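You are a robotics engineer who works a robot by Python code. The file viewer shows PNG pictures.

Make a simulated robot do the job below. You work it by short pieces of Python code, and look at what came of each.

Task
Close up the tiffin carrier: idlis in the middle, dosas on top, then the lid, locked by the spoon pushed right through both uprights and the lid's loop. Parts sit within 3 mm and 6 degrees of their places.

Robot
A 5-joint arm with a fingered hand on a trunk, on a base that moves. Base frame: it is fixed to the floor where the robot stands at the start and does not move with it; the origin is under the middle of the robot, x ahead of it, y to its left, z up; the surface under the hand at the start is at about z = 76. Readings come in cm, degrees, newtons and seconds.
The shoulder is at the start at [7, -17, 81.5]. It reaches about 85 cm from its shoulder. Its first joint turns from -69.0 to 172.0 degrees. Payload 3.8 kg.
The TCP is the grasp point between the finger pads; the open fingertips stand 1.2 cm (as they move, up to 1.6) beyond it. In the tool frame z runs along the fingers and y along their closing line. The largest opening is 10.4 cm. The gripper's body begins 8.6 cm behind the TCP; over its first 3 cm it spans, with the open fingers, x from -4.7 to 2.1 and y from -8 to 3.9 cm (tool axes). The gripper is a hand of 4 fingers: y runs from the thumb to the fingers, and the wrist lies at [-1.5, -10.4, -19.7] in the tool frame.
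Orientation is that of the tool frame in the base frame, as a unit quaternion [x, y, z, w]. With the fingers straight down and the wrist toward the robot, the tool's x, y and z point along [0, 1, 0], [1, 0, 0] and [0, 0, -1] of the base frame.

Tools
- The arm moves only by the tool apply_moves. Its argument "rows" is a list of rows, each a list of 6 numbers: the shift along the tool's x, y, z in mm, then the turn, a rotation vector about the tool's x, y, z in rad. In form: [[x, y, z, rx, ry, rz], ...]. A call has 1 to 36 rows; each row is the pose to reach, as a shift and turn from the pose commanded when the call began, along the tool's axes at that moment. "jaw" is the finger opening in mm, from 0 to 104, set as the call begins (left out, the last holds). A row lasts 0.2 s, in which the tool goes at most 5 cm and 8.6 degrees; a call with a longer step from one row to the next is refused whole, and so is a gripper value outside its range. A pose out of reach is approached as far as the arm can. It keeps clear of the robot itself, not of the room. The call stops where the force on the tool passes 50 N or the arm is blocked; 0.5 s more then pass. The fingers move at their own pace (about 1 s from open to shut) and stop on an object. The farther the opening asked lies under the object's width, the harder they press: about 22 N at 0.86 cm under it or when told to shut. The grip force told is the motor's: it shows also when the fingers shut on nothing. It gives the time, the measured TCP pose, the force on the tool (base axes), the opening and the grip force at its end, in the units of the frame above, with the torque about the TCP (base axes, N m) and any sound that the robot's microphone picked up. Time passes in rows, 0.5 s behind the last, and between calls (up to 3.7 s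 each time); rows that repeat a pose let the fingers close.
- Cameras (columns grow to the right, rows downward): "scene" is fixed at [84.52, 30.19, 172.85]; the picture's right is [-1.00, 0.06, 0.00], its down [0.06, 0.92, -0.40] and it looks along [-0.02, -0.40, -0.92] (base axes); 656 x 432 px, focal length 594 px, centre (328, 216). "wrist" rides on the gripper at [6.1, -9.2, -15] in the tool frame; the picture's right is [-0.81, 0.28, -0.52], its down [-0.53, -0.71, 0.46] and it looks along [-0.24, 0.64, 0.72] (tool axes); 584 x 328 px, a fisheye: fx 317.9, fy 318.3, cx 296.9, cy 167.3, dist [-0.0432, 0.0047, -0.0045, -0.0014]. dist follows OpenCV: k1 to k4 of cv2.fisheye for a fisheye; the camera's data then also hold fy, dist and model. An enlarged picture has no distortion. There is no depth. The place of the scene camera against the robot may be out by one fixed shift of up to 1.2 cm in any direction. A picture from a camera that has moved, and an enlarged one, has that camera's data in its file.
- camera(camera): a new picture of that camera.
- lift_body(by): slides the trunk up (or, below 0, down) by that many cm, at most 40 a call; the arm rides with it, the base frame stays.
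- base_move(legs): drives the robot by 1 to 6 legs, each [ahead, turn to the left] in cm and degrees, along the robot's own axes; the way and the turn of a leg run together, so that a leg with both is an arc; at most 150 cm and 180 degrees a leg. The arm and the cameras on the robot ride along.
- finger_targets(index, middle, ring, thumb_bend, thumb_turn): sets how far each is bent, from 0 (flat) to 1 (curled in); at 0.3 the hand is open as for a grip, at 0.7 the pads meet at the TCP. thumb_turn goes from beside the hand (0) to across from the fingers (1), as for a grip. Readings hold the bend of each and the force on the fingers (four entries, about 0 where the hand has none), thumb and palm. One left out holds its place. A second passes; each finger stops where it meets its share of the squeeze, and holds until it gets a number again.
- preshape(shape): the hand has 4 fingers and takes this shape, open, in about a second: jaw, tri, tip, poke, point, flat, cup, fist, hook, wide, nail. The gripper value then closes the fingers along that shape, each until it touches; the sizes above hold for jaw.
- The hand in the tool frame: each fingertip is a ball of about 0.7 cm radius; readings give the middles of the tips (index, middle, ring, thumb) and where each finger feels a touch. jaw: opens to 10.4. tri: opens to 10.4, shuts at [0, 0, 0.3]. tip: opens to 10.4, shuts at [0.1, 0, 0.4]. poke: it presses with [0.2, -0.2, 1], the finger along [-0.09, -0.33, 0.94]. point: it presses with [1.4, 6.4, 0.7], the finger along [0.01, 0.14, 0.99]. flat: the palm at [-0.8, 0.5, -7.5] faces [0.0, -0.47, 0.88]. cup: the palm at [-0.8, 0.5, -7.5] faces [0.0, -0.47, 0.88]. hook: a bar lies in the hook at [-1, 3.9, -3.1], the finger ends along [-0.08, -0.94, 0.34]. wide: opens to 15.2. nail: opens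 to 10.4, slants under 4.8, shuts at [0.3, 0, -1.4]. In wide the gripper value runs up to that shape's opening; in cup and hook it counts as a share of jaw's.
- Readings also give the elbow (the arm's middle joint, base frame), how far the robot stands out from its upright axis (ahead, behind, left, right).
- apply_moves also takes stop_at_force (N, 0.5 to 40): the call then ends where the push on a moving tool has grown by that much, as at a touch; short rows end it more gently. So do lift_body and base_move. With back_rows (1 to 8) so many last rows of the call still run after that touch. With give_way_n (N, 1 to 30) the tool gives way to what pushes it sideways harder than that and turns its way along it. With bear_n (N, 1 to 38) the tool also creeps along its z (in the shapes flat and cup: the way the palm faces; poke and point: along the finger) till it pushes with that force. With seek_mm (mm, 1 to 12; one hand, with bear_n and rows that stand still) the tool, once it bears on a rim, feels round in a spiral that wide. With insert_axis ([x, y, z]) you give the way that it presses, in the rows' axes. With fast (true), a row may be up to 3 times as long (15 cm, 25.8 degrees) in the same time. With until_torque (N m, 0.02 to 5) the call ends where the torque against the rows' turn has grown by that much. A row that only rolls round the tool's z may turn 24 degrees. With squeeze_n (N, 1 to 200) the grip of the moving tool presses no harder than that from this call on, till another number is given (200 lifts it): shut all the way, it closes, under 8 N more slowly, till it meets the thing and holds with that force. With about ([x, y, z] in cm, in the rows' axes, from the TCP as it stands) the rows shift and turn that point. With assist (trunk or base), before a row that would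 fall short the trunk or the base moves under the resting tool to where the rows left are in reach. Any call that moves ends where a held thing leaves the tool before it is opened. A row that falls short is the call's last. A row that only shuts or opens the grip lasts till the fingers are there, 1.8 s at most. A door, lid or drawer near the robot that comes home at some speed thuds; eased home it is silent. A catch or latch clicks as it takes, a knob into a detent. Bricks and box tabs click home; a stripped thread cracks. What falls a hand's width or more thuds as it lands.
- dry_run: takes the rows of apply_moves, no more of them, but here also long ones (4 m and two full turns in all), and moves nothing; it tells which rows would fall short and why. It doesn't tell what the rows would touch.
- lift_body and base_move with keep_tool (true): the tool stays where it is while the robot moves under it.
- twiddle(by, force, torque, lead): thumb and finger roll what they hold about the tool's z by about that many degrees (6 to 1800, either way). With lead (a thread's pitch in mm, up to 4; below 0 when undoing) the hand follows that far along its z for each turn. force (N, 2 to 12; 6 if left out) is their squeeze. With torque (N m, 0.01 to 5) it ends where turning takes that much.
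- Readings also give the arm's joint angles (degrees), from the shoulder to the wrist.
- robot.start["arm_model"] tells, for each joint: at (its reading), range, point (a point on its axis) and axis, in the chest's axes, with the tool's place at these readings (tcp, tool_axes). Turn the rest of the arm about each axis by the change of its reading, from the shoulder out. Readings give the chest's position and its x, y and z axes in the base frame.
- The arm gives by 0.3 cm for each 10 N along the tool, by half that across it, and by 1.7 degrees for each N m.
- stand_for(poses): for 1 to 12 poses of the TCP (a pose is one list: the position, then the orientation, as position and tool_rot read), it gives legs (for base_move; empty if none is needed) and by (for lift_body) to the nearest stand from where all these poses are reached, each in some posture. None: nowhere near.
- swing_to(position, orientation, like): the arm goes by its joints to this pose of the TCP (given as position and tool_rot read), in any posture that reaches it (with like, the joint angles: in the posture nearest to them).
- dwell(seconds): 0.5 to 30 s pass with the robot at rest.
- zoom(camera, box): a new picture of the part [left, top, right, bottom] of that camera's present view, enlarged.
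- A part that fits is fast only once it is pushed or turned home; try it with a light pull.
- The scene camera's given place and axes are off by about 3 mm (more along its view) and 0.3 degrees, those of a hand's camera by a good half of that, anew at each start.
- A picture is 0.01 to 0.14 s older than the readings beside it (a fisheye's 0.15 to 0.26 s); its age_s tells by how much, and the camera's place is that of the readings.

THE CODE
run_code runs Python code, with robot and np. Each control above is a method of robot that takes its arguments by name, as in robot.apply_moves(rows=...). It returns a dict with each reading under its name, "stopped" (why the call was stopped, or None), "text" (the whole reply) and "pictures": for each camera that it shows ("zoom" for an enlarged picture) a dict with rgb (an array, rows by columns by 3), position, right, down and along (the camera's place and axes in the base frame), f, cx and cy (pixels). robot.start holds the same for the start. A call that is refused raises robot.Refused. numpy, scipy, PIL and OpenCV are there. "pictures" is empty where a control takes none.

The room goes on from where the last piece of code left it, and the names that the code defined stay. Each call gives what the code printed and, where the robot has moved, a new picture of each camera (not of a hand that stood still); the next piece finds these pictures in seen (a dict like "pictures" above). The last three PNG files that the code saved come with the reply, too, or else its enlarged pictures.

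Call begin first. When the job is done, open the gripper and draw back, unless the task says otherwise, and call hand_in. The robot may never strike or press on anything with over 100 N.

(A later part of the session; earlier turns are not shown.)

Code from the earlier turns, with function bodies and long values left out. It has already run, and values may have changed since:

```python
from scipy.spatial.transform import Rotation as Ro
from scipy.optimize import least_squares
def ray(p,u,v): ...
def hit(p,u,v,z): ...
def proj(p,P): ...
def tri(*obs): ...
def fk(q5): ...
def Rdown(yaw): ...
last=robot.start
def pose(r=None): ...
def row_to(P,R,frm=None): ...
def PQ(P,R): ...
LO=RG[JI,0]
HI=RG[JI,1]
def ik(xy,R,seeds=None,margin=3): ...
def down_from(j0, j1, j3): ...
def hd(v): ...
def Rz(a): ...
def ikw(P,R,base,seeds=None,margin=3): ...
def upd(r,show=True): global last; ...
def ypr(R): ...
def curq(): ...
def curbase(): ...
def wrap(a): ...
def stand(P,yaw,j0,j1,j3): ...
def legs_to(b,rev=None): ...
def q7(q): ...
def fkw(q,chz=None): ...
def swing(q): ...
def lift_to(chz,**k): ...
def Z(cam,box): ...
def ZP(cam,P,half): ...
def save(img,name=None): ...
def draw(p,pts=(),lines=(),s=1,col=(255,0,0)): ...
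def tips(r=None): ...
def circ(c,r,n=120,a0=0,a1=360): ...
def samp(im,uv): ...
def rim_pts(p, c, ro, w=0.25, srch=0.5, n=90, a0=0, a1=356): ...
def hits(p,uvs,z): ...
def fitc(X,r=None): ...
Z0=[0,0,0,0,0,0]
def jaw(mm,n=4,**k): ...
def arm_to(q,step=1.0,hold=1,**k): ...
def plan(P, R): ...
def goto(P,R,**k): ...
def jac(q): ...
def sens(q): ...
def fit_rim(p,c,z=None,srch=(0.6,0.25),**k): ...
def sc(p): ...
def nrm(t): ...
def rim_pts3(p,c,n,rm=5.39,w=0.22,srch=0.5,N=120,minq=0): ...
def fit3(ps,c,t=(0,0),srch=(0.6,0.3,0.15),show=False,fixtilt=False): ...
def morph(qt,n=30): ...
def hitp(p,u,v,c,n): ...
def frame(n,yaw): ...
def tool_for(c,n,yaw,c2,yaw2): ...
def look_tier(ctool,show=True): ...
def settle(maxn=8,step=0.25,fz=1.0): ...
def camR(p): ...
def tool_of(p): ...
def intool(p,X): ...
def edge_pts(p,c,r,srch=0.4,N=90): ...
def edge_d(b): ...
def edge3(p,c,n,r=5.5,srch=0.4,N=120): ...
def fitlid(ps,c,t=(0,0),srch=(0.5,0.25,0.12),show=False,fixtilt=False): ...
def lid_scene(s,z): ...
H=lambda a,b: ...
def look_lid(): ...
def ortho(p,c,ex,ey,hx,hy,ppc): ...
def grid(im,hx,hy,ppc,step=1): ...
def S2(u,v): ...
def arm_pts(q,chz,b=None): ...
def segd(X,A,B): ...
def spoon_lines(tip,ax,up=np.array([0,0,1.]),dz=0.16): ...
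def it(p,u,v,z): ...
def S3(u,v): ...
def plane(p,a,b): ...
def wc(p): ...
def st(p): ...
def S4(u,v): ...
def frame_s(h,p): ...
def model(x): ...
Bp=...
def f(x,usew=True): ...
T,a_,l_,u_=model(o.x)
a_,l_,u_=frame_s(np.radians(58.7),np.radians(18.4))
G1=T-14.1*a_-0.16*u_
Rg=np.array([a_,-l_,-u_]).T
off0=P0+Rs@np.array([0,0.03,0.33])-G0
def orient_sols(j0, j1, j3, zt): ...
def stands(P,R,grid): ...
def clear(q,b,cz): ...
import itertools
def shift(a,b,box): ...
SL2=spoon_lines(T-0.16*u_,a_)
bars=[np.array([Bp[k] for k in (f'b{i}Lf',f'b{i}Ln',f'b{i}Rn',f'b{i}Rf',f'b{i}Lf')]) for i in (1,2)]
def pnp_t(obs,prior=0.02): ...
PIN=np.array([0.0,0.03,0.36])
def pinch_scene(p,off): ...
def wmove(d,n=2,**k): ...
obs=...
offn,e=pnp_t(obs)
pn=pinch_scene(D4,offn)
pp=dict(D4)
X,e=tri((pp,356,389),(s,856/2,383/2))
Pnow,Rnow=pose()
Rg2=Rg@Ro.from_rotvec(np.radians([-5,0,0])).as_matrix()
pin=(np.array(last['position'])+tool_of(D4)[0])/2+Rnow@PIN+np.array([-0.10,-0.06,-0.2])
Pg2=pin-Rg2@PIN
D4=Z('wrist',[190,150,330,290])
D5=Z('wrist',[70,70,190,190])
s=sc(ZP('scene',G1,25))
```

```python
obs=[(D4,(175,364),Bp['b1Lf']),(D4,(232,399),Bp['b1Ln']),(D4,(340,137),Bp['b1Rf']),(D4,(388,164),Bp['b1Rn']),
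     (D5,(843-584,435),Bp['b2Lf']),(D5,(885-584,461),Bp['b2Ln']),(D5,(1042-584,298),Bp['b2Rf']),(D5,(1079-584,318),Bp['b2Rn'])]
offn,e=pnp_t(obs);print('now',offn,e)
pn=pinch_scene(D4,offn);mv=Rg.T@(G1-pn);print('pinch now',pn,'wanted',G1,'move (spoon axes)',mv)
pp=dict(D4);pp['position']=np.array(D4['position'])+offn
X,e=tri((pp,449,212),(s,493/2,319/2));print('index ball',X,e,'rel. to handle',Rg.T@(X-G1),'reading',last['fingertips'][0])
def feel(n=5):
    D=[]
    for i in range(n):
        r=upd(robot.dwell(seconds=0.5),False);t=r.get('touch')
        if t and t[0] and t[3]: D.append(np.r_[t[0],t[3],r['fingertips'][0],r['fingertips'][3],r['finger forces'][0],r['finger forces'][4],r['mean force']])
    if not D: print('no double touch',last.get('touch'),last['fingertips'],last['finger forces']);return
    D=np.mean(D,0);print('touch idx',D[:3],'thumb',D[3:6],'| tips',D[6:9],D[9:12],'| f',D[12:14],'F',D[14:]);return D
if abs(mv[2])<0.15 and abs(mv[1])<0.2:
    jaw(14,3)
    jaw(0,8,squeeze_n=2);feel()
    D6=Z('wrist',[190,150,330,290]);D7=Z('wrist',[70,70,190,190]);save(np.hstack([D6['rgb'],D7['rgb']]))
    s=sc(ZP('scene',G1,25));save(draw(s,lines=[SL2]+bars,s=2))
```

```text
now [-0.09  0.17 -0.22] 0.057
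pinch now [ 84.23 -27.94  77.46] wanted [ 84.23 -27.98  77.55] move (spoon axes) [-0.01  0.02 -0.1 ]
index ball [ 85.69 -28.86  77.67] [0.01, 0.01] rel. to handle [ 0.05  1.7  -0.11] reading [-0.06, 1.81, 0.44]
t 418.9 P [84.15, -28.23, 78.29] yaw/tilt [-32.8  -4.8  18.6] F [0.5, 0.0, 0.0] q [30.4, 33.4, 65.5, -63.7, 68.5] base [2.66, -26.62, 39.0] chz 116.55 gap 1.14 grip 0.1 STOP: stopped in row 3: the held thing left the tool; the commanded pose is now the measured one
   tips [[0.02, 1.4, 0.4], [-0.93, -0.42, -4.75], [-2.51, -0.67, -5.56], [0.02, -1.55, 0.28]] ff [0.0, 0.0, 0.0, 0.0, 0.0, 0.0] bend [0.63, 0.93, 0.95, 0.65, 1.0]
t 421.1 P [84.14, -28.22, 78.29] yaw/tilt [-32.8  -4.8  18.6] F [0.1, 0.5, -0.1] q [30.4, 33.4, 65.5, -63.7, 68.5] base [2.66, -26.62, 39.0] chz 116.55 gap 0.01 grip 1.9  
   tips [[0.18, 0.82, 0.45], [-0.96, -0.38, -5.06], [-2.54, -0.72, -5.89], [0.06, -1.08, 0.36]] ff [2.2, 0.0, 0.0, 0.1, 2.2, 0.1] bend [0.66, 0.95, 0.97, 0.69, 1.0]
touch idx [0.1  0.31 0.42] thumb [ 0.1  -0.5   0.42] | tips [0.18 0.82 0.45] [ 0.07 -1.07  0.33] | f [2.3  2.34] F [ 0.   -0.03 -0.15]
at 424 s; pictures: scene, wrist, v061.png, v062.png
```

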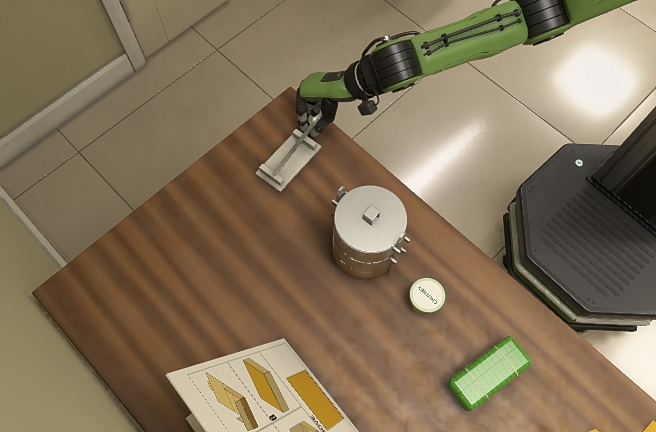

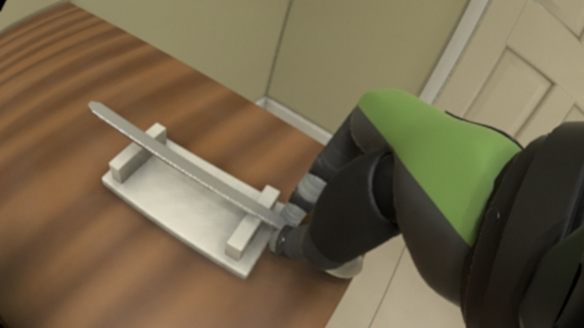

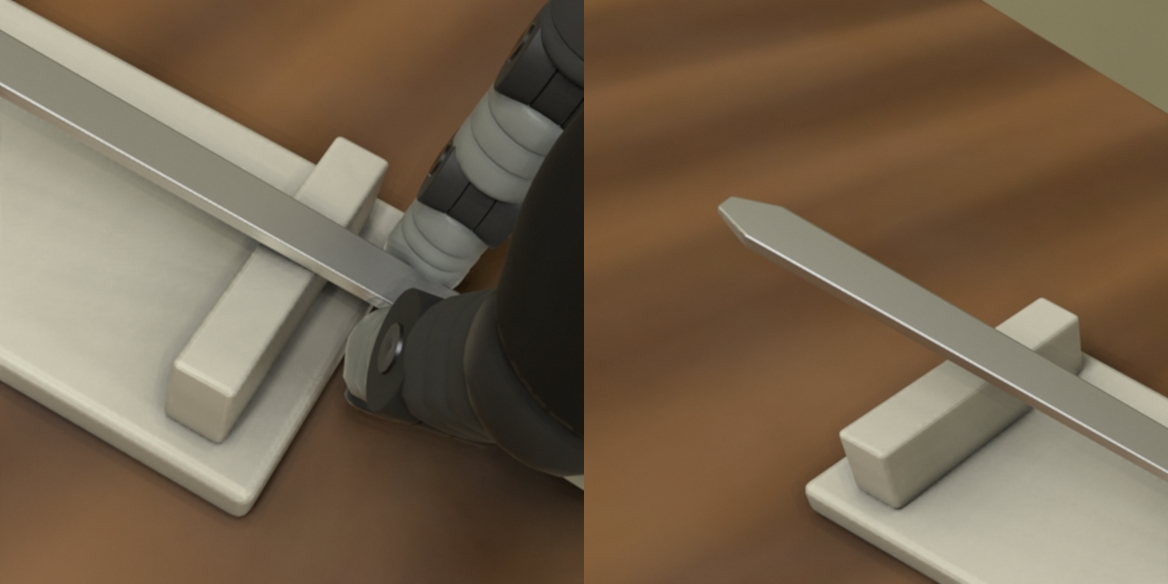

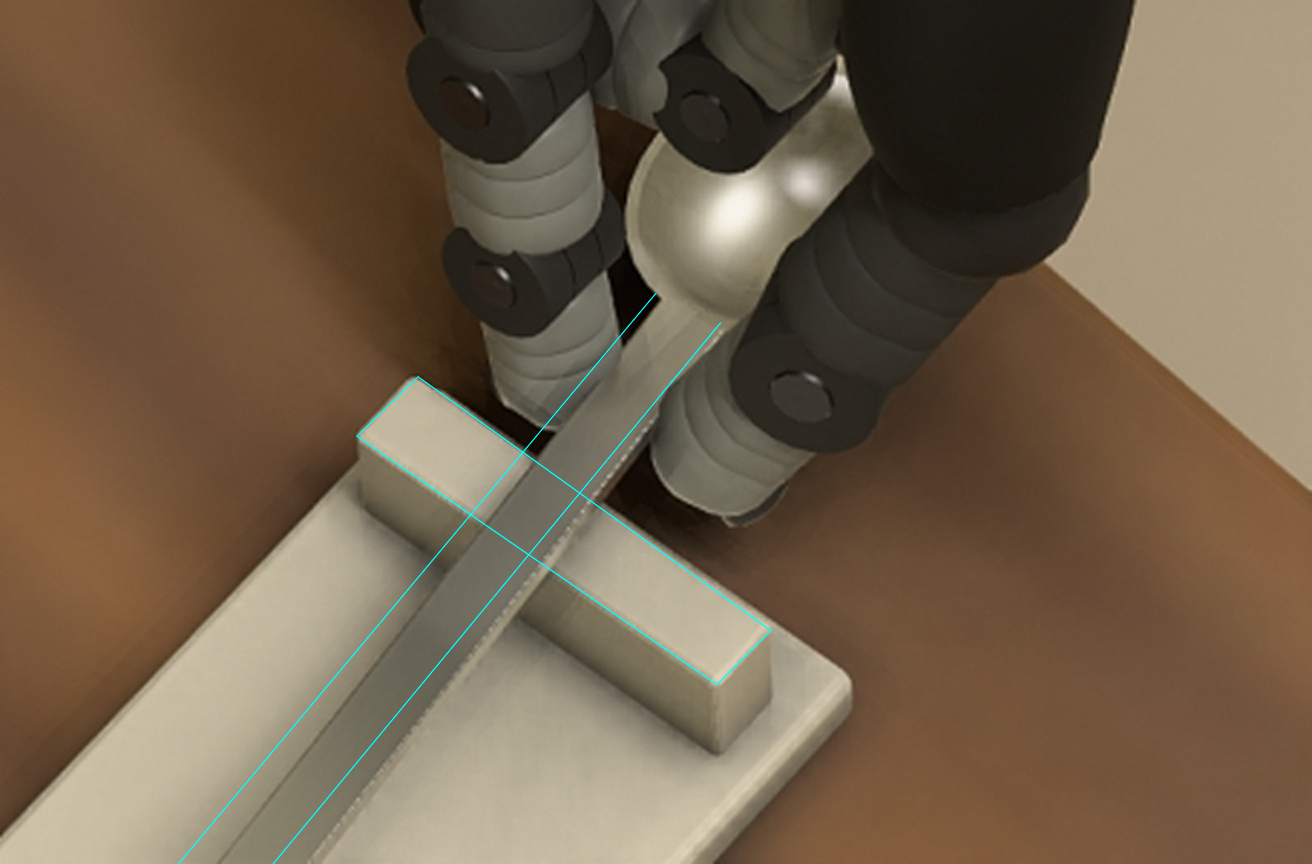

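```python
def tipview(): return Z('wrist',[70,70,190,190])
upd(robot.lift_body(by=1.0));feel(3);E1_=tipview()
upd(robot.dwell(seconds=8));feel(3);E2_=tipview()
save(np.hstack([E1_['rgb'],E2_['rgb']]))
```

```text
t 424.5 P [84.04, -28.19, 79.18] yaw/tilt [-32.8  -4.8  18.6] F [-0.1, 0.0, -0.3] q [30.3, 33.4, 65.8, -63.9, 68.5] base [2.66, -26.62, 39.0] chz 117.46 gap 0.01 grip 2.2  
touch idx [0.09 0.3  0.5 ] thumb [ 0.08 -0.5   0.44] | tips [0.18 0.82 0.45] [-0.05 -1.08  0.29] | f [2.27 2.27] F [ 0.06  0.04 -0.36]
t 434.1 P [84.03, -28.19, 79.22] yaw/tilt [-32.8  -4.8  18.6] F [-0.2, 0.4, 0.7] q [30.4, 33.5, 65.8, -63.9, 68.5] base [2.66, -26.62, 39.0] chz 117.46 gap 0.01 grip 2.1  
touch idx [0.11 0.26 0.51] thumb [ 0.09 -0.47  0.41] | tips [0.18 0.82 0.45] [-0.05 -1.08  0.29] | f [2.43 2.4 ] F [-0.21  0.03 -0.32]
at 436 s; pictures: scene, wrist, v063.png
```

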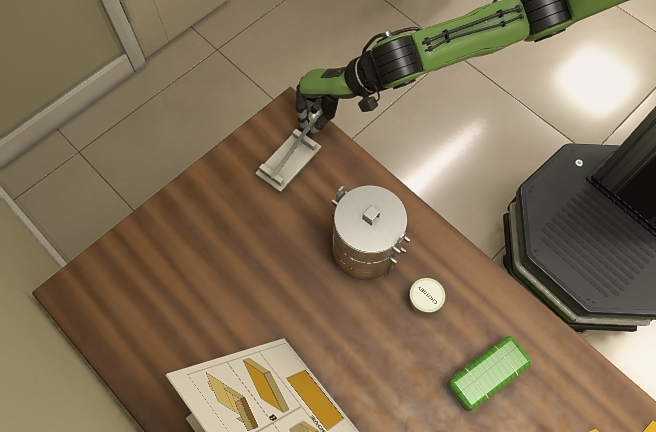

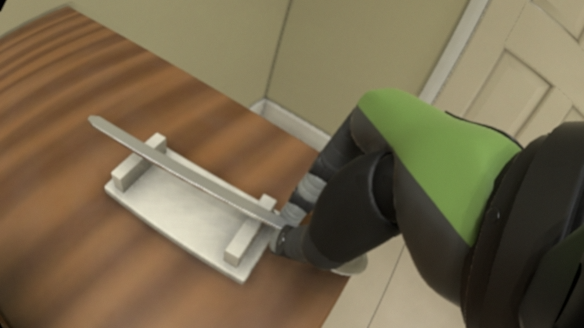

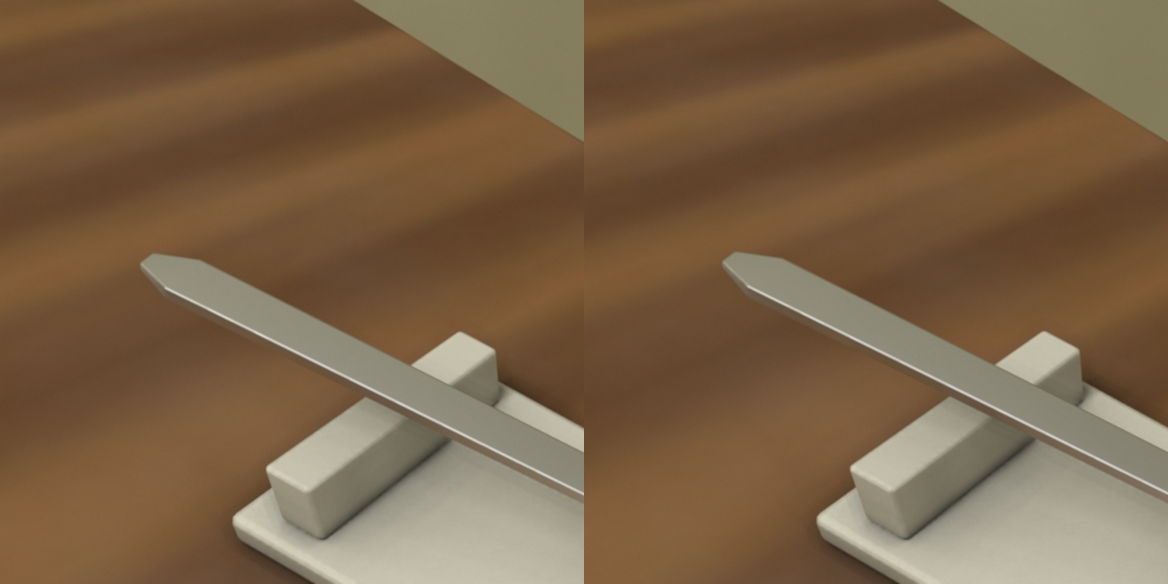

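```python
upd(robot.lift_body(by=3.0));E1_=tipview()
upd(robot.base_move(legs=[[6,0]]));feel(2);E2_=tipview()
upd(robot.base_move(legs=[[0,4],[0,-4]]));feel(2);E3_=tipview()
save(np.hstack([E1_['rgb'][150:450,:400],E2_['rgb'][150:450,:400],E3_['rgb'][150:450,:400]]))
```

```text
t 436.6 P [84.21, -28.19, 82.25] yaw/tilt [-32.8  -4.8  18.5] F [-0.5, -0.4, -0.1] q [30.5, 33.4, 65.3, -63.6, 68.4] base [2.66, -26.62, 39.0] chz 120.55 gap 0.01 grip 1.9  
t 438.1 P [88.75, -24.43, 82.34] yaw/tilt [-32.8  -4.8  18.6] F [0.1, -0.4, -0.1] q [30.4, 33.4, 65.5, -63.7, 68.5] base [7.08, -22.33, 38.9] chz 120.48 gap 0.01 grip 1.5  
touch idx [0.1  0.29 0.45] thumb [-0.01 -0.52  0.42] | tips [0.18 0.82 0.45] [-0.05 -1.08  0.29] | f [2.4 2.4] F [ 0.06 -0.07 -0.41]
t 440.6 P [88.92, -24.36, 82.24] yaw/tilt [-32.7  -4.8  18.6] F [-0.3, -0.3, -0.5] q [30.5, 33.4, 65.3, -63.6, 68.4] base [7.09, -22.33, 38.9] chz 120.42 gap 0.01 grip 1.9  
touch idx [0.09 0.34 0.45] thumb [-0.01 -0.46  0.46] | tips [0.18 0.82 0.45] [-0.05 -1.08  0.29] | f [2.35 2.45] F [ 0.04  0.11 -0.51]
at 442 s; pictures: scene, wrist, v064.png
```

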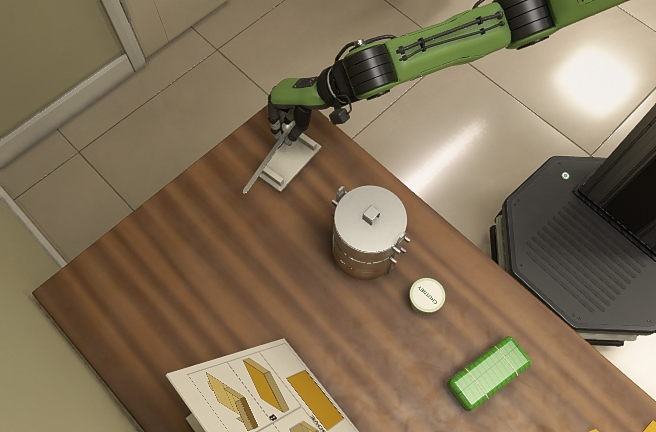

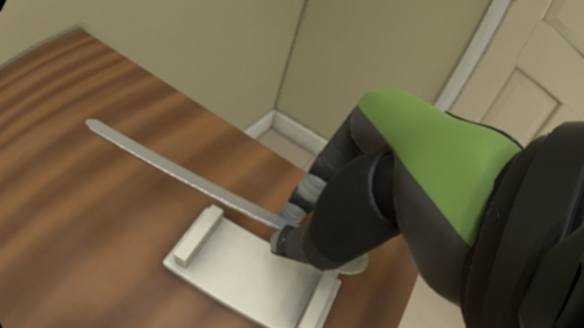

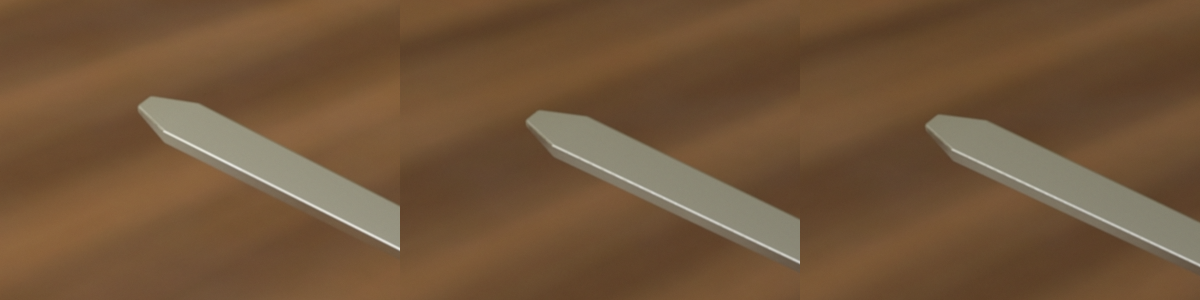

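```python
s=sc(ZP('scene',pose()[0]+12*a_,25));save(s['rgb'])
w=tipview();save(w['rgb'])
```

```text
at 442 s; pictures: v065.png, v066.png
```

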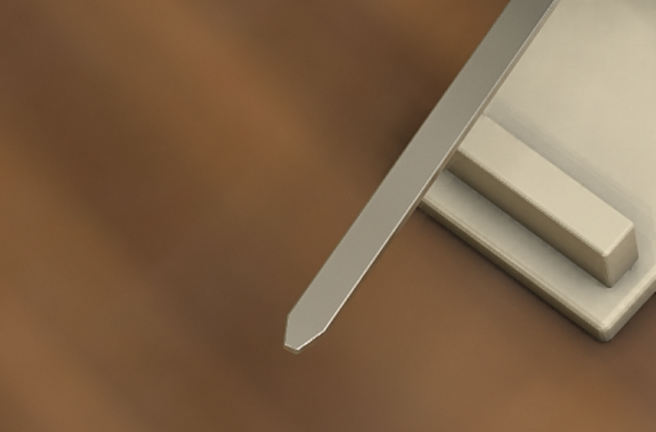

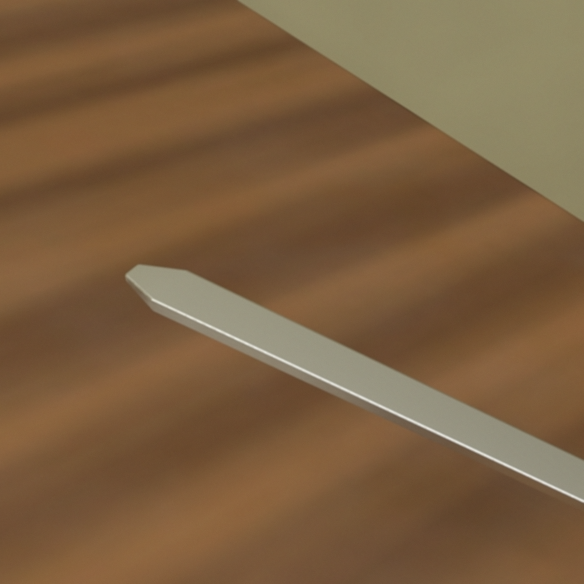

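```python
def srob(p):
    p=dict(p);p['position']=np.array(p['position'])+off0;return p
X,e=tri((wc(w),131,270),(srob(s),292,347));Pw_,Rw_=tool_of(w);tip_t=Rw_.T@(X-Pw_);print('tip top in tool',tip_t,e)
PINS=np.array([0.05,-0.1,0.44])
d=tip_t+[0,0,.16]-PINS;print(np.linalg.norm(d),np.degrees([np.arctan2(d[1],d[0]),np.arctan2(d[2],d[0])]))
sdir=d/np.linalg.norm(d);tip_c=tip_t+[0,0,.16]
# carrier in the scene frame (old), and in the robot's frame
AXc=np.array([75.73,-3.97,91.3]);HC=135.75;xc=np.array([np.cos(np.radians(HC)),np.sin(np.radians(HC)),0]);yc=np.array([xc[1],-xc[0],0])
def Rins(sdir,roll=0):
    # spoon frame in tool: x along the spoon, y across (rolled +5 deg against the tool)
    y=np.array([0,np.cos(np.radians(5)),np.sin(np.radians(5))]);y=y-sdir*(y@sdir);y/=np.linalg.norm(y)
    St=np.array([sdir,y,np.cross(sdir,y)]).T
    Sw=np.array([xc,yc,[0,0,-1]]).T@Ro.from_rotvec(np.radians([roll,0,0])).as_matrix()
    return Sw@St.T
Ri=Rins(sdir);print(ypr(Ri))
def tcp_at(sv,R,tipc): return AXc+off0+sv*xc-R@tipc
def ik5(tipP,dirW,tipc,sd,b,cz,q0):
    Rb=Rz(b[2]);o_=np.array([b[0],b[1],cz])
    def f(q):
        P,R,_=fk(q);P=Rb@P+o_;R=Rb@R
        return np.r_[P+R@tipc-tipP,(R@sd-dirW)*14]
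    o=least_squares(f,q0,bounds=(LO+1,HI-1),xtol=1e-10);P,R,_=fk(o.x);R=Rb@R
    roll=np.degrees(Ro.from_matrix(R@Rins(sd).T).as_rotvec()@xc)
    return o.x,np.linalg.norm(o.fun),roll
mid=tcp_at(0,Ri,tip_c);print(mid)
for q,b,cz in stands(mid,Ri,itertools.product((85,95,105,115),(20,30,40),(25,35,45))):
    if abs(q[4])>100: continue
    rr=[]
    for sv in (-8,-4,4,8):
        qq,e,roll=ik5(AXc+off0+sv*xc,xc,tip_c,sdir,b,cz,q);rr.append(roll if e<0.01 else np.nan)
    if np.all(np.abs(rr)<2.5): print(np.round(q),np.round(b,1),'chz',round(cz),'edge',round(edge_d(b)[0]),'roll',np.round(rr,1),'elbow',np.round(arm_pts(q,cz,b)[0][1]),np.round(sens(q),1))
```

```text
tip top in tool [14.19 -0.67  1.5 ] [0.05, 0.05]
14.20352043914394 [-2.32  4.93]
[np.float64(43.431689678205764), np.float64(-4.976758869204142), np.float64(5.125197144266343)]
[ 86.12 -14.02  92.09]
[ 105.   40.   45. -105.   -7.] [ 18.7 -55.7  77.9] chz 79 edge -63 roll [-2.3 -0.7 -0.4 -2.4] elbow [ 63. -33.  89.] [ 0.1  0.9 -0.3]
at 442 s; pictures: none, as the robot has not moved
```

```python
res=[]
for q,b,cz in stands(mid,Ri,itertools.product((90,95,100,105,110,115),(20,25,30,35,40,45),(20,28,36,44))):
    if abs(q[4])>100: continue
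    rr=[];qs_=[]
    for sv in (-9,-4,4,8):
        qq,e,roll=ik5(AXc+off0+sv*xc,xc,tip_c,sdir,b,cz,q);rr.append(roll if e<0.01 else 99);qs_.append(qq)
    qs_=np.array(qs_);res.append((np.ptp(np.r_[rr,0]),q,b,cz,rr,qs_[:,3].min(),qs_[:,2].min()))
res.sort(key=lambda r:r[0])
for p_,q,b,cz,rr,j5,j3 in res[:14]: print(round(p_,1),np.round(q),np.round(b,1),'chz',round(cz),'roll',np.round(rr,1),'j5min',round(j5),'j3min',round(j3),'elbow',np.round(arm_pts(q,cz,b)[0][1]),round(edge_d(arm_pts(q,cz,b)[0][1])[0]),np.round(sens(q),1))
```

```text
2.8 [100.  45.  36. -91.  -3.] [ 18.4 -65.6  86.3] chz 86 roll [-2.2 -0.4 -0.7 -2.8] j5min -94 j3min 27 elbow [ 61. -38.  94.] -19 [ 0.1  1.4 -0.2]
2.9 [ 105.   40.   44. -104.   -7.] [ 18.4 -56.   77.9] chz 80 roll [-2.9 -0.7 -0.4 -2.3] j5min -107 j3min 34 elbow [ 63. -33.  89.] -15 [ 0.1  0.9 -0.3]
2.9 [100.  45.  28. -83.  -3.] [ 17.  -67.4  86.3] chz 90 roll [-2.9 -0.7 -0.3 -2. ] j5min -86 j3min 19 elbow [ 60. -40.  97.] -21 [ 0.1  1.8 -0.1]
2.9 [105.  35.  36. -97.  -5.] [ 17.5 -57.9  74.1] chz 82 roll [-2.8 -0.6 -0.6 -2.9] j5min -100 j3min 25 elbow [ 62. -36.  92.] -17 [ 0.1  1.2 -0.3]
3.2 [100.  40.  28. -84.  -2.] [ 17.4 -66.6  82. ] chz 89 roll [-2.4 -0.4 -0.7 -3.2] j5min -87 j3min 17 elbow [ 60. -40.  97.] -21 [ 0.2  1.8 -0.2]
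3.4 [100.  40.  20. -76.  -2.] [ 16.4 -68.1  82. ] chz 93 roll [-3.4 -0.9 -0.3 -2.1] j5min -80 j3min 8 elbow [ 59. -42. 100.] -23 [ 0.1  2.6 -0.1]
3.5 [100.  35.  20. -76.  -1.] [ 16.9 -67.4  77.8] chz 92 roll [-3.1 -0.6 -0.7 -3.5] j5min -81 j3min 7 elbow [ 60. -42. 100.] -23 [ 0.2  2.5 -0.1]
3.6 [ 110.   30.   36. -102.   -7.] [ 17.9 -51.6  67. ] chz 77 roll [-3.6 -0.9 -0.2 -2.2] j5min -107 j3min 24 elbow [ 62. -34.  90.] -15 [ 0.1  1.  -0.3]
3.6 [105.  40.  36. -96.  -7.] [ 16.5 -58.1  77.9] chz 82 roll [-3.6 -1.  -0.  -1.4] j5min -100 j3min 26 elbow [ 61. -36.  92.] -18 [ 0.   1.2 -0.2]
3.6 [110.  25.  28. -95.  -5.] [ 17.8 -54.3  63.9] chz 79 roll [-3.6 -0.9 -0.5 -3.5] j5min -100 j3min 14 elbow [ 61. -37.  92.] -18 [ 0.1  1.2 -0.3]
3.7 [105.  35.  28. -89.  -5.] [ 15.9 -59.8  74.1] chz 85 roll [-3.7 -1.  -0.1 -1.9] j5min -93 j3min 16 elbow [ 60. -38.  95.] -20 [ 0.   1.5 -0.2]
3.7 [100.  45.  44. -99.  -3.] [ 20.1 -63.6  86.3] chz 83 roll [-1.6 -0.1 -1.  -3.7] j5min -101 j3min 36 elbow [ 63. -36.  91.] -16 [ 0.2  1.1 -0.3]
3.8 [105.  30.  28. -89.  -3.] [ 17.1 -59.7  70.4] chz 84 roll [-3.  -0.6 -0.8 -3.8] j5min -94 j3min 15 elbow [ 61. -38.  94.] -20 [ 0.1  1.5 -0.3]
3.8 [100.  45.  20. -75.  -3.] [ 16.1 -68.8  86.3] chz 93 roll [-3.7 -1.1  0.  -1.2] j5min -79 j3min 10 elbow [ 59. -41. 100.] -23 [ 0.   2.6 -0. ]
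at 442 s; pictures: none, as the robot has not moved
```

```python
qI,bI,czI=[c for c in stands(mid,Ri,[(105,35,35)]) if abs(c[0][4])<100][0];print(qI,bI,czI)
assert np.hypot(bI[0]-17.5,bI[1]+58)<4
q0=curq();z0=pose()[1][2];z1=Ri[2]
def qpath(sv,prev):
    a=q0+(qI-q0)*sv;zt=z0+(z1-z0)*sv;zt/=np.linalg.norm(zt)
    return min(orient_sols(*a[:3],zt),key=lambda x:np.abs(x-prev).sum())
path=[q0]
for sv in np.linspace(0,1,61)[1:]: path.append(qpath(sv,path[-1]))
for i in range(0,61,10): print(np.round(path[i]),fkw(path[i])[0],np.round(ypr(fkw(path[i])[1])))
def follow(qs,n=24):
    qs=np.array(qs);f0=fkw(qs[0]);rows=[]
    for i in range(n):
        t=(1-np.cos(np.pi*(i+1)/n))/2*(len(qs)-1);k=min(int(t),len(qs)-2);qq=qs[k]+(qs[k+1]-qs[k])*(t-k)
        rows.append([float(x) for x in row_to(*fkw(qq),frm=f0)])
    rows.append(rows[-1])
    d=robot.dry_run(rows=rows)['text'].split('\n')[0];print(d);assert 'every row' in d
    return upd(robot.apply_moves(rows=rows))
upd(robot.lift_body(by=14))
follow(path[:21]);print(last['finger forces']);upd(robot.lift_body(by=-12))
follow(path[20:41]);print(last['finger forces']);upd(robot.lift_body(by=-16))
follow(path[40:]);feel(2)
w=tipview();save(w['rgb'])
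```

```text
[105.    35.    35.   -95.84  -5.13] (np.float64(17.31016331456985), np.float64(-58.146691676610565), np.float64(74.0909687132139)) 81.90441943573343
[ 30.  33.  65. -64.  68.] [ 88.89 -24.37  82.36] [-33.  -5.  19.]
[ 43.  34.  60. -70.  59.] [ 92.18 -23.33  89.97] [-31.  -5.  16.]
[ 55.  34.  55. -75.  48.] [ 94.26 -22.68  98.17] [-27.  -5.  14.]
[ 68.  34.  50. -80.  35.] [ 95.04 -22.59 106.65] [-20.  -5.  12.]
[ 80.  34.  45. -84.  22.] [ 94.46 -23.13 115.1 ] [-12.  -5.  10.]
[ 93.  35.  40. -90.   9.] [ 92.48 -24.33 123.23] [-3. -5.  7.]
[105.  35.  35. -96.  -5.] [ 89.08 -26.15 130.75] [ 8. -5.  5.]
t 443.9 P [88.85, -24.12, 96.19] yaw/tilt [-32.7  -4.8  18.6] F [-0.4, 0.9, -0.5] q [30.4, 33.4, 65.5, -63.7, 68.5] base [7.08, -22.34, 38.9] chz 134.32 gap 0.01 grip 1.9  
every row is in reach
t 448.9 P [94.28, -22.61, 112.08] yaw/tilt [-26.5  -5.   14.2] F [0.1, -0.3, -0.4] q [55.2, 33.9, 55.6, -74.9, 47.8] base [7.08, -22.33, 38.9] chz 134.33 gap 0.01 grip 2.0  
[2.4, 0.0, 0.1, 0.1, 2.4, 0.0]
t 451.0 P [94.11, -22.58, 100.17] yaw/tilt [-26.5  -5.1  14.1] F [0.4, -0.7, -0.2] q [55.1, 33.9, 55.6, -74.8, 47.9] base [7.08, -22.33, 38.9] chz 122.56 gap 0.01 grip 1.7  
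every row is in reach
t 456.2 P [94.39, -22.98, 116.9] yaw/tilt [-12.7  -5.    9.7] F [0.6, -0.2, -0.8] q [79.8, 34.4, 45.4, -84.3, 22.8] base [7.08, -22.34, 38.9] chz 122.55 gap 0.01 grip 2.1  
[2.3, 0.0, 0.0, 0.1, 2.4, 0.0]
t 458.5 P [94.35, -23.06, 101.14] yaw/tilt [-12.2  -4.9   9.5] F [-0.1, -0.4, -0.4] q [80.0, 34.4, 45.3, -84.5, 22.3] base [7.08, -22.33, 38.9] chz 106.75 gap 0.01 grip 1.5  
every row is in reach
t 463.7 P [88.9, -26.11, 116.8] yaw/tilt [ 8.6 -4.7  4.9] F [0.4, -0.7, -0.3] q [104.9, 35.0, 35.1, -96.1, -5.2] base [7.08, -22.33, 38.9] chz 106.75 gap 0.01 grip 2.1  
touch idx [0.13 0.28 0.49] thumb [-0.04 -0.48  0.38] | tips [0.18 0.82 0.45] [-0.05 -1.08  0.29] | f [2.4  2.45] F [-0.1   0.14 -0.11]
at 465 s; pictures: scene, wrist, v067.png
```

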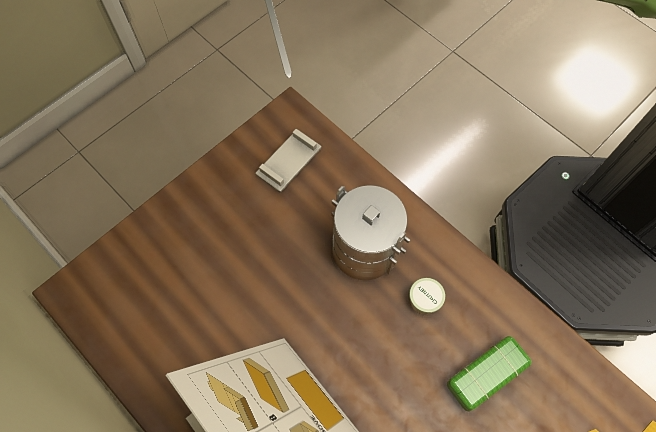

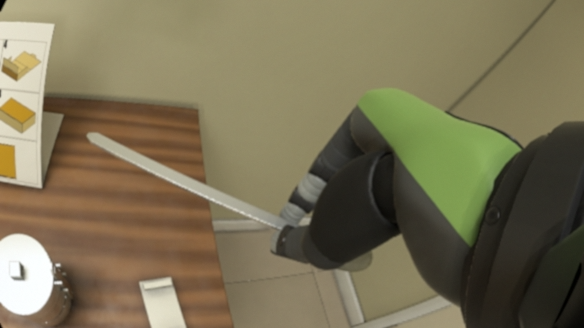

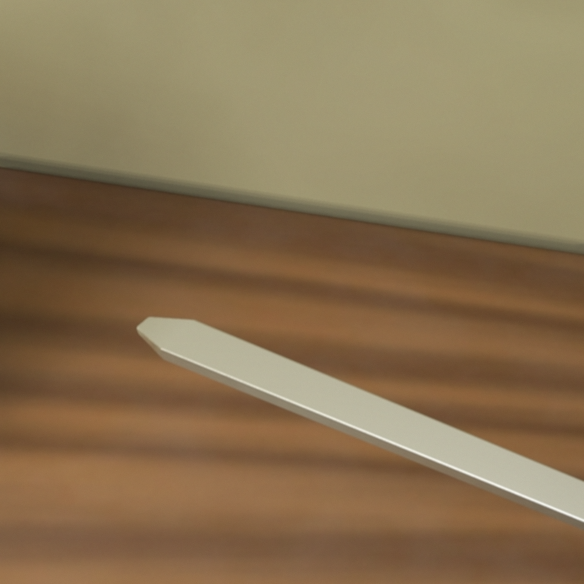

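```python
r=upd(robot.lift_body(by=-32,stop_at_force=6));print(last['elbow'])
E1_=tipview()
upd(robot.apply_moves(rows=[Z0]*4,squeeze_n=3));feel(3)
E2_=tipview()
save(np.hstack([E1_['rgb'][200:500,:500],E2_['rgb'][200:500,:500]]))
```

```text
t 485.2 P [88.97, -26.07, 84.72] yaw/tilt [ 8.6 -4.8  5. ] F [-0.3, 0.3, 0.5] q [104.9, 35.0, 35.1, -96.0, -5.2] base [7.08, -22.34, 38.9] chz 74.57 gap 0.01 grip 2.0  
[55.93, -30.03, 84.75]
t 486.1 P [89.01, -26.09, 84.69] yaw/tilt [ 8.6 -4.8  5. ] F [-0.3, -0.6, -0.1] q [104.9, 35.0, 34.9, -95.9, -5.3] base [7.08, -22.34, 38.9] chz 74.57 gap 0.16 grip 3.1  
touch idx [0.06 0.32 0.39] thumb [ 0.13 -0.38  0.4 ] | tips [0.09 0.91 0.51] [ 0.11 -1.13  0.35] | f [3.23 3.17] F [ 0.03 -0.03 -0.26]
at 488 s; pictures: scene, wrist, v068.png
```

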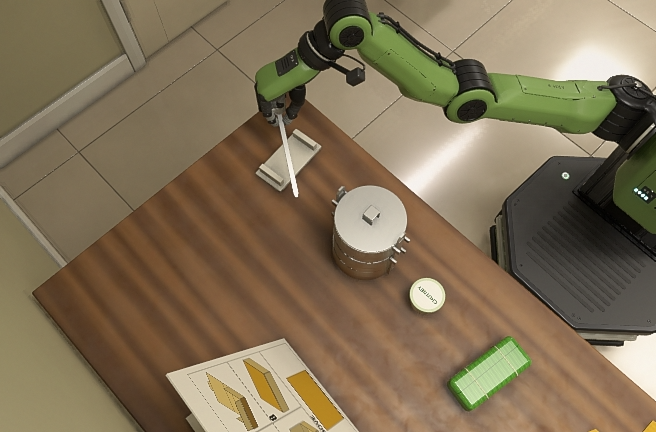

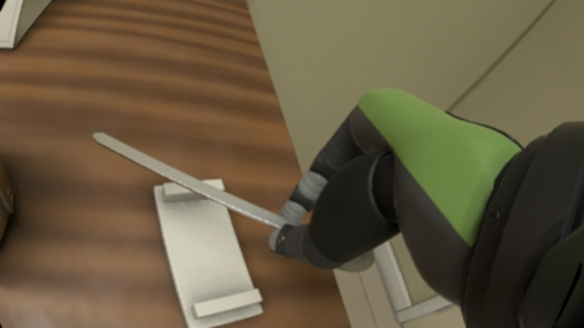

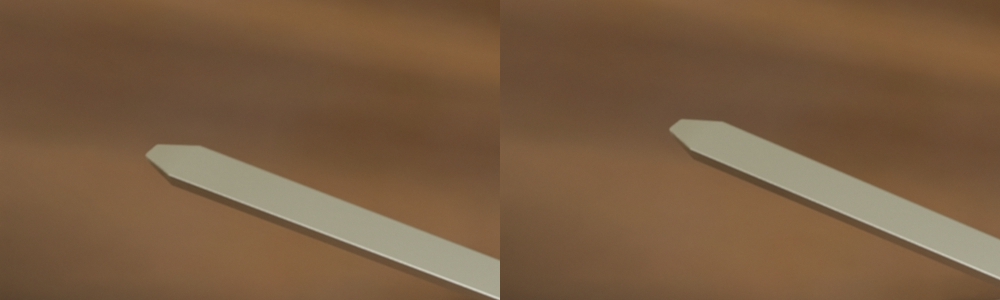

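```python
upd(robot.apply_moves(rows=[Z0]*4,squeeze_n=4));feel(3)
E1_=tipview()
upd(robot.lift_body(by=3));upd(robot.lift_body(by=-3));E2_=tipview()
upd(robot.lift_body(by=3));upd(robot.lift_body(by=-3));E3_=tipview();feel(2)
save(np.hstack([x['rgb'][200:500,50:450] for x in (E1_,E2_,E3_)]))
s=sc(ZP('scene',pose()[0]+pose()[1]@[12,-.5,3],25));save(s['rgb']);save(E3_['rgb'])
```

```text
t 488.5 P [89.01, -26.08, 84.69] yaw/tilt [ 8.6 -4.8  5. ] F [-0.7, 0.4, -0.3] q [104.9, 35.0, 34.9, -95.9, -5.3] base [7.08, -22.34, 38.9] chz 74.57 gap 0.22 grip 3.9  
touch idx [0.13 0.33 0.34] thumb [ 0.07 -0.51  0.28] | tips [0.11 0.78 0.5 ] [ 0.11 -1.13  0.35] | f [4.13 4.1 ] F [-0.16 -0.03 -0.36]
t 491.0 P [89.13, -26.11, 87.51] yaw/tilt [ 8.6 -4.9  5.2] F [0.6, -0.4, -0.3] q [105.3, 35.0, 34.4, -95.6, -5.4] base [7.08, -22.34, 38.9] chz 77.38 gap 0.22 grip 3.6  
t 492.0 P [89.02, -26.12, 84.68] yaw/tilt [ 8.6 -4.9  5.1] F [-0.4, 0.0, 0.9] q [105.1, 35.0, 34.9, -96.0, -5.3] base [7.08, -22.33, 38.9] chz 74.32 gap 0.22 grip 3.3  
t 493.0 P [88.96, -26.1, 87.67] yaw/tilt [ 8.6 -4.9  5.1] F [-0.6, -0.8, -0.3] q [105.2, 35.0, 34.8, -95.9, -5.3] base [7.08, -22.34, 38.9] chz 77.55 gap 0.22 grip 3.8  
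t 494.1 P [89.21, -26.07, 84.77] yaw/tilt [ 8.6 -4.9  5.1] F [-0.6, -0.2, -0.1] q [105.1, 35.0, 34.8, -95.9, -5.3] base [7.08, -22.34, 38.9] chz 74.57 gap 0.22 grip 4.4  
touch idx [0.1  0.29 0.36] thumb [-0.01 -0.54  0.28] | tips [0.11 0.78 0.5 ] [ 0.11 -1.13  0.35] | f [4.1 4.1] F [ 0.04  0.04 -0.3 ]
at 495 s; pictures: scene, wrist, v069.png, v070.png, v071.png
```

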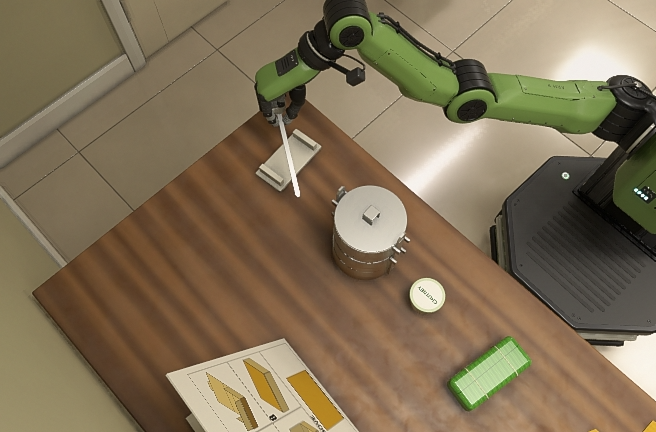

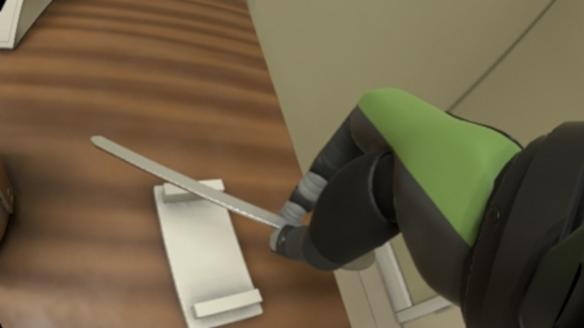

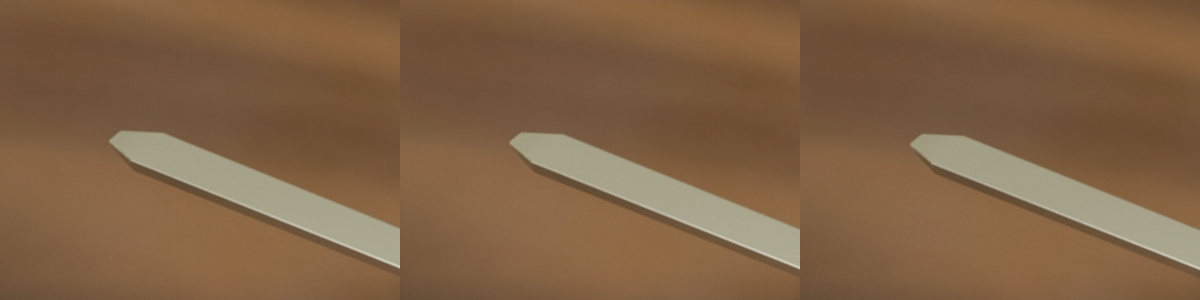

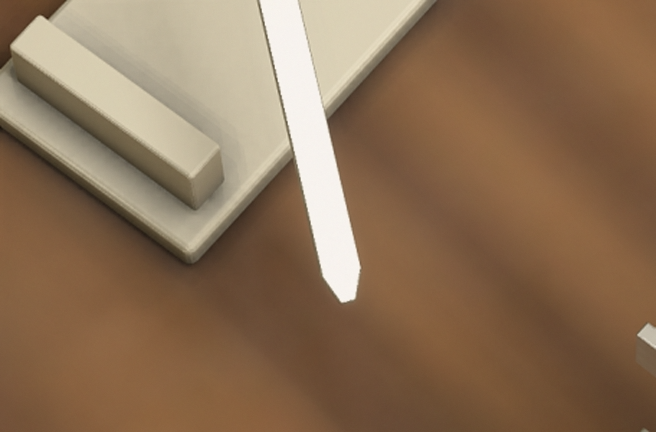

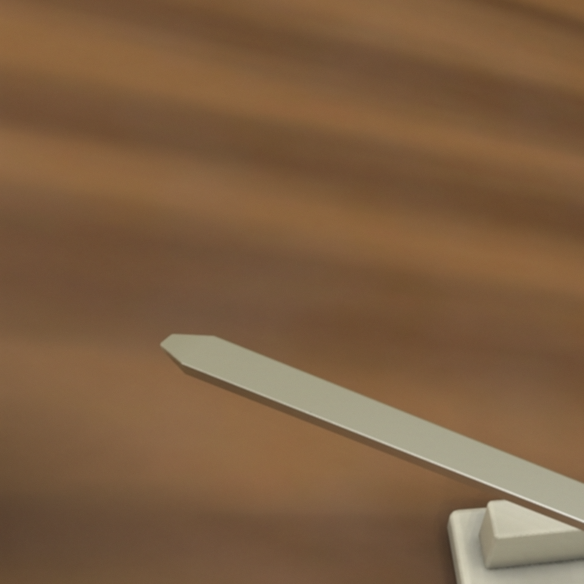

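```python
X,e=tri((wc(E3_),166,339),(srob(s),348,301));Pw_,Rw_=tool_of(E3_);tip_t=Rw_.T@(X-Pw_);print('tip top in tool',tip_t,e)
upd(robot.apply_moves(rows=[Z0]*4,squeeze_n=3.5));feel(3)
w=tipview();save(w['rgb'])
PINS=np.array([0.05,-0.1,0.33])
tip_c=tip_t+[0,0,.16];d=tip_c-PINS;sdir=d/np.linalg.norm(d);print(np.linalg.norm(d),np.degrees([np.arctan2(d[1],d[0]),np.arctan2(d[2],d[0])]))
def search(sdir,tip_c):
    Ri=Rins(sdir);mid=tcp_at(0,Ri,tip_c);res=[]
    for q,b,cz in stands(mid,Ri,itertools.product((95,100,105,110,115,120),(20,25,30,35,40,45),(24,32,40))):
        if abs(q[4])>100: continue
        rr=[];qs_=[]
        for sv in (-9,-4,4,8):
            qq,e,roll=ik5(AXc+off0+sv*xc,xc,tip_c,sdir,b,cz,q);rr.append(roll if e<0.01 else 99);qs_.append(qq)
        qs_=np.array(qs_);res.append((np.ptp(np.r_[rr,0]),q,b,cz,rr,qs_[:,3].min(),qs_[:,2].min()))
    res.sort(key=lambda r:r[0])
    for p_,q,b,cz,rr,j5,j3 in res[:10]: print(round(p_,1),np.round(q),np.round(b,1),'chz',round(cz),'roll',np.round(rr,1),'j5min',round(j5),'j3min',round(j3),'elbow',np.round(arm_pts(q,cz,b)[0][1]),round(edge_d(arm_pts(q,cz,b)[0][1])[0]),np.round(sens(q),1))
    return res
res=search(sdir,tip_c)
```

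```text
tip top in tool [13.88 -0.49  3.52] [0.01, 0.01]
t 496.3 P [89.21, -26.07, 84.75] yaw/tilt [ 8.6 -4.9  5.1] F [-0.5, -0.4, -0.6] q [105.0, 35.0, 34.8, -95.8, -5.3] base [7.08, -22.34, 38.9] chz 74.57 gap 0.38 grip 3.8  
touch idx [0.11 0.29 0.37] thumb [ 0.1  -0.48  0.34] | tips [0.12 0.81 0.44] [ 0.06 -1.04  0.3 ] | f [3.8  3.83] F [-0.15  0.12 -0.45]
14.237148425595791 [-1.61 13.62]
2.5 [110.  35.  24. -88.   4.] [ 23.  -68.5  81.4] chz 82 roll [-2.2 -0.5 -0.5 -2.5] j5min -90 j3min 17 elbow [ 64. -42.  94.] -20 [ 0.2  1.5 -0.1]
2.5 [ 110.   40.   40. -103.    2.] [ 24.3 -63.7  84.8] chz 77 roll [-2.5 -0.6 -0.4 -2.2] j5min -104 j3min 34 elbow [ 66. -37.  89.] -15 [ 0.2  0.9 -0.2]
2.8 [ 115.   30.   32. -102.    2.] [ 24.3 -60.   74.7] chz 74 roll [-2.8 -0.7 -0.3 -2.3] j5min -103 j3min 25 elbow [ 66. -38.  89.] -15 [ 0.2  1.  -0.2]
2.8 [110.  40.  32. -95.   2.] [ 22.8 -66.2  84.8] chz 80 roll [-2.8 -0.7 -0.2 -1.6] j5min -96 j3min 26 elbow [ 64. -39.  91.] -18 [ 0.2  1.2 -0.1]
2.8 [105.  45.  24. -82.   5.] [ 24.1 -75.5  92.9] chz 87 roll [-1.5 -0.1 -0.8 -2.8] j5min -82 j3min 19 elbow [ 64. -44.  96.] -21 [ 0.3  1.9 -0. ]
3.1 [110.  40.  24. -87.   2.] [ 21.6 -68.4  84.8] chz 83 roll [-3.1 -0.9 -0.  -1.2] j5min -89 j3min 18 elbow [ 63. -42.  94.] -20 [ 0.2  1.6 -0. ]
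3.2 [115.  30.  24. -94.   2.] [ 22.9 -62.5  74.7] chz 77 roll [-3.2 -0.9 -0.1 -1.6] j5min -96 j3min 17 elbow [ 64. -40.  92.] -18 [ 0.2  1.3 -0.1]
3.2 [ 120.   25.   32. -107.    2.] [ 26.1 -54.7  69.1] chz 69 roll [-3.2 -0.9 -0.1 -1.9] j5min -110 j3min 25 elbow [ 67. -36.  87.] -13 [ 0.2  0.8 -0.3]
3.3 [ 115.   30.   40. -110.    2.] [ 26.1 -57.4  74.7] chz 72 roll [-2.4 -0.5 -0.6 -3.3] j5min -111 j3min 33 elbow [ 67. -35.  87.] -12 [ 0.2  0.7 -0.3]
3.3 [110.  35.  32. -96.   4.] [ 24.2 -66.2  81.4] chz 79 roll [-1.9 -0.3 -0.8 -3.3] j5min -97 j3min 25 elbow [ 65. -40.  91.] -17 [ 0.3  1.1 -0.2]
at 498 s; pictures: scene, wrist, v072.png
```

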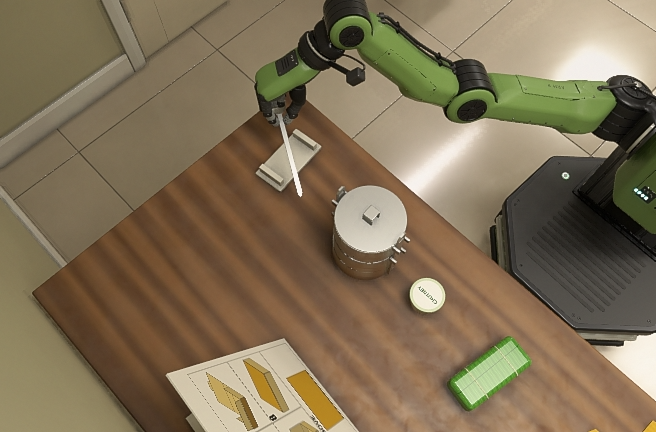

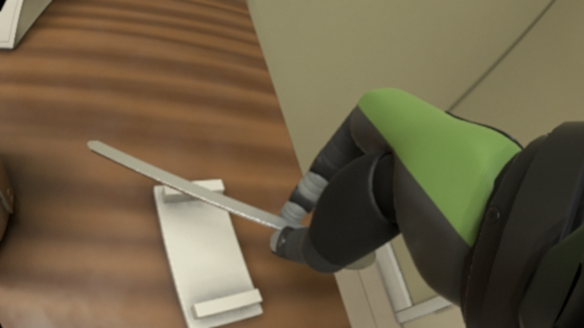

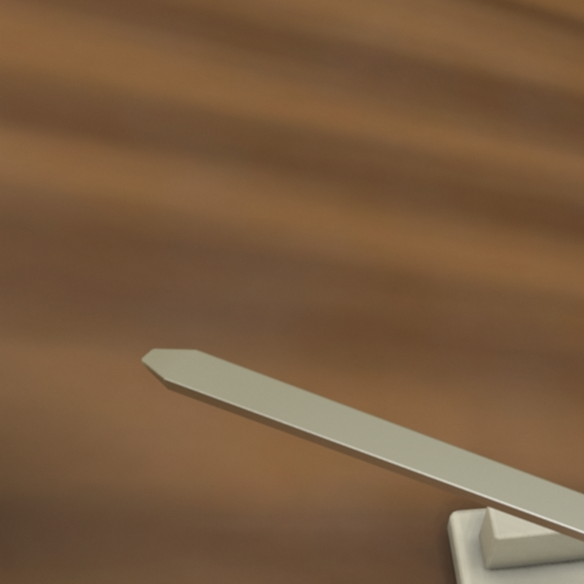

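```python
Ri=Rins(sdir);mid=tcp_at(0,Ri,tip_c)
qI,bI,czI=[c for c in stands(mid,Ri,[(110,37,31)]) if abs(c[0][4])<100][0];print(qI,bI,czI)
assert np.hypot(bI[0]-23.3,bI[1]+66.5)<4
upd(robot.lift_body(by=21.5))
lg=legs_to(bI,True);print(lg);assert 60<lg[0][1]<80 and -52<lg[1][0]<-42
r=upd(robot.base_move(legs=lg[:1],stop_at_force=8));print(last['finger forces'])
lg=legs_to(bI,True);print(lg)
r=upd(robot.base_move(legs=[[lg[1][0],0]] if abs(lg[0][1])<0.7 else lg[:2],stop_at_force=8));print(last['finger forces'])
r=upd(robot.base_move(legs=[[0,float(bI[2]-curbase()[2])]],stop_at_force=8));feel(2)
w=tipview();save(w['rgb'])
```

```text
[110.    37.    31.   -94.75   2.72] (np.float64(23.45307012108286), np.float64(-66.47502885735595), np.float64(82.72979083226726)) 79.35899704421938
t 500.7 P [88.98, -26.07, 106.02] yaw/tilt [ 8.5 -4.9  5.1] F [0.3, 0.0, -2.4] q [105.2, 35.0, 34.7, -95.8, -5.3] base [7.08, -22.34, 38.9] chz 95.92 gap 0.25 grip 3.5  
[[0, 71.12293418200323], [-46.68295512141182, 0], [0, -27.42252161643671]]
t 510.7 P [39.07, 52.8, 106.22] yaw/tilt [78.3 -4.9  5.2] F [-0.5, 0.2, 0.4] q [105.4, 35.0, 34.5, -95.6, -5.4] base [7.49, -22.59, 108.4] chz 95.93 gap 0.15 grip 3.5  
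[4.0, 0.0, 0.1, 0.0, 3.9, 0.1]
[[0, 1.5211235177977471], [-46.73333995292769, 0], [0, -27.412912052018072]]
t 521.0 P [53.09, 10.21, 106.04] yaw/tilt [79.5 -4.9  5.2] F [0.1, 0.7, 0.0] q [105.4, 35.0, 34.4, -95.6, -5.4] base [23.28, -66.38, 110.0] chz 95.88 gap 0.01 grip 3.6  
[3.7, 0.1, 0.0, 0.1, 3.8, 0.0]
t 525.3 P [84.45, -11.78, 106.15] yaw/tilt [52.5 -5.1  5.2] F [0.8, 0.2, -1.0] q [105.5, 35.0, 34.2, -95.4, -5.4] base [23.17, -66.16, 83.0] chz 95.89 gap 0.01 grip 3.4  
touch idx [0.09 0.27 0.42] thumb [ 0.04 -0.44  0.38] | tips [0.16 0.81 0.49] [ 0.03 -1.    0.33] | f [3.85 4.  ] F [ 0.02  0.   -0.39]
at 526 s; pictures: scene, wrist, v073.png
```

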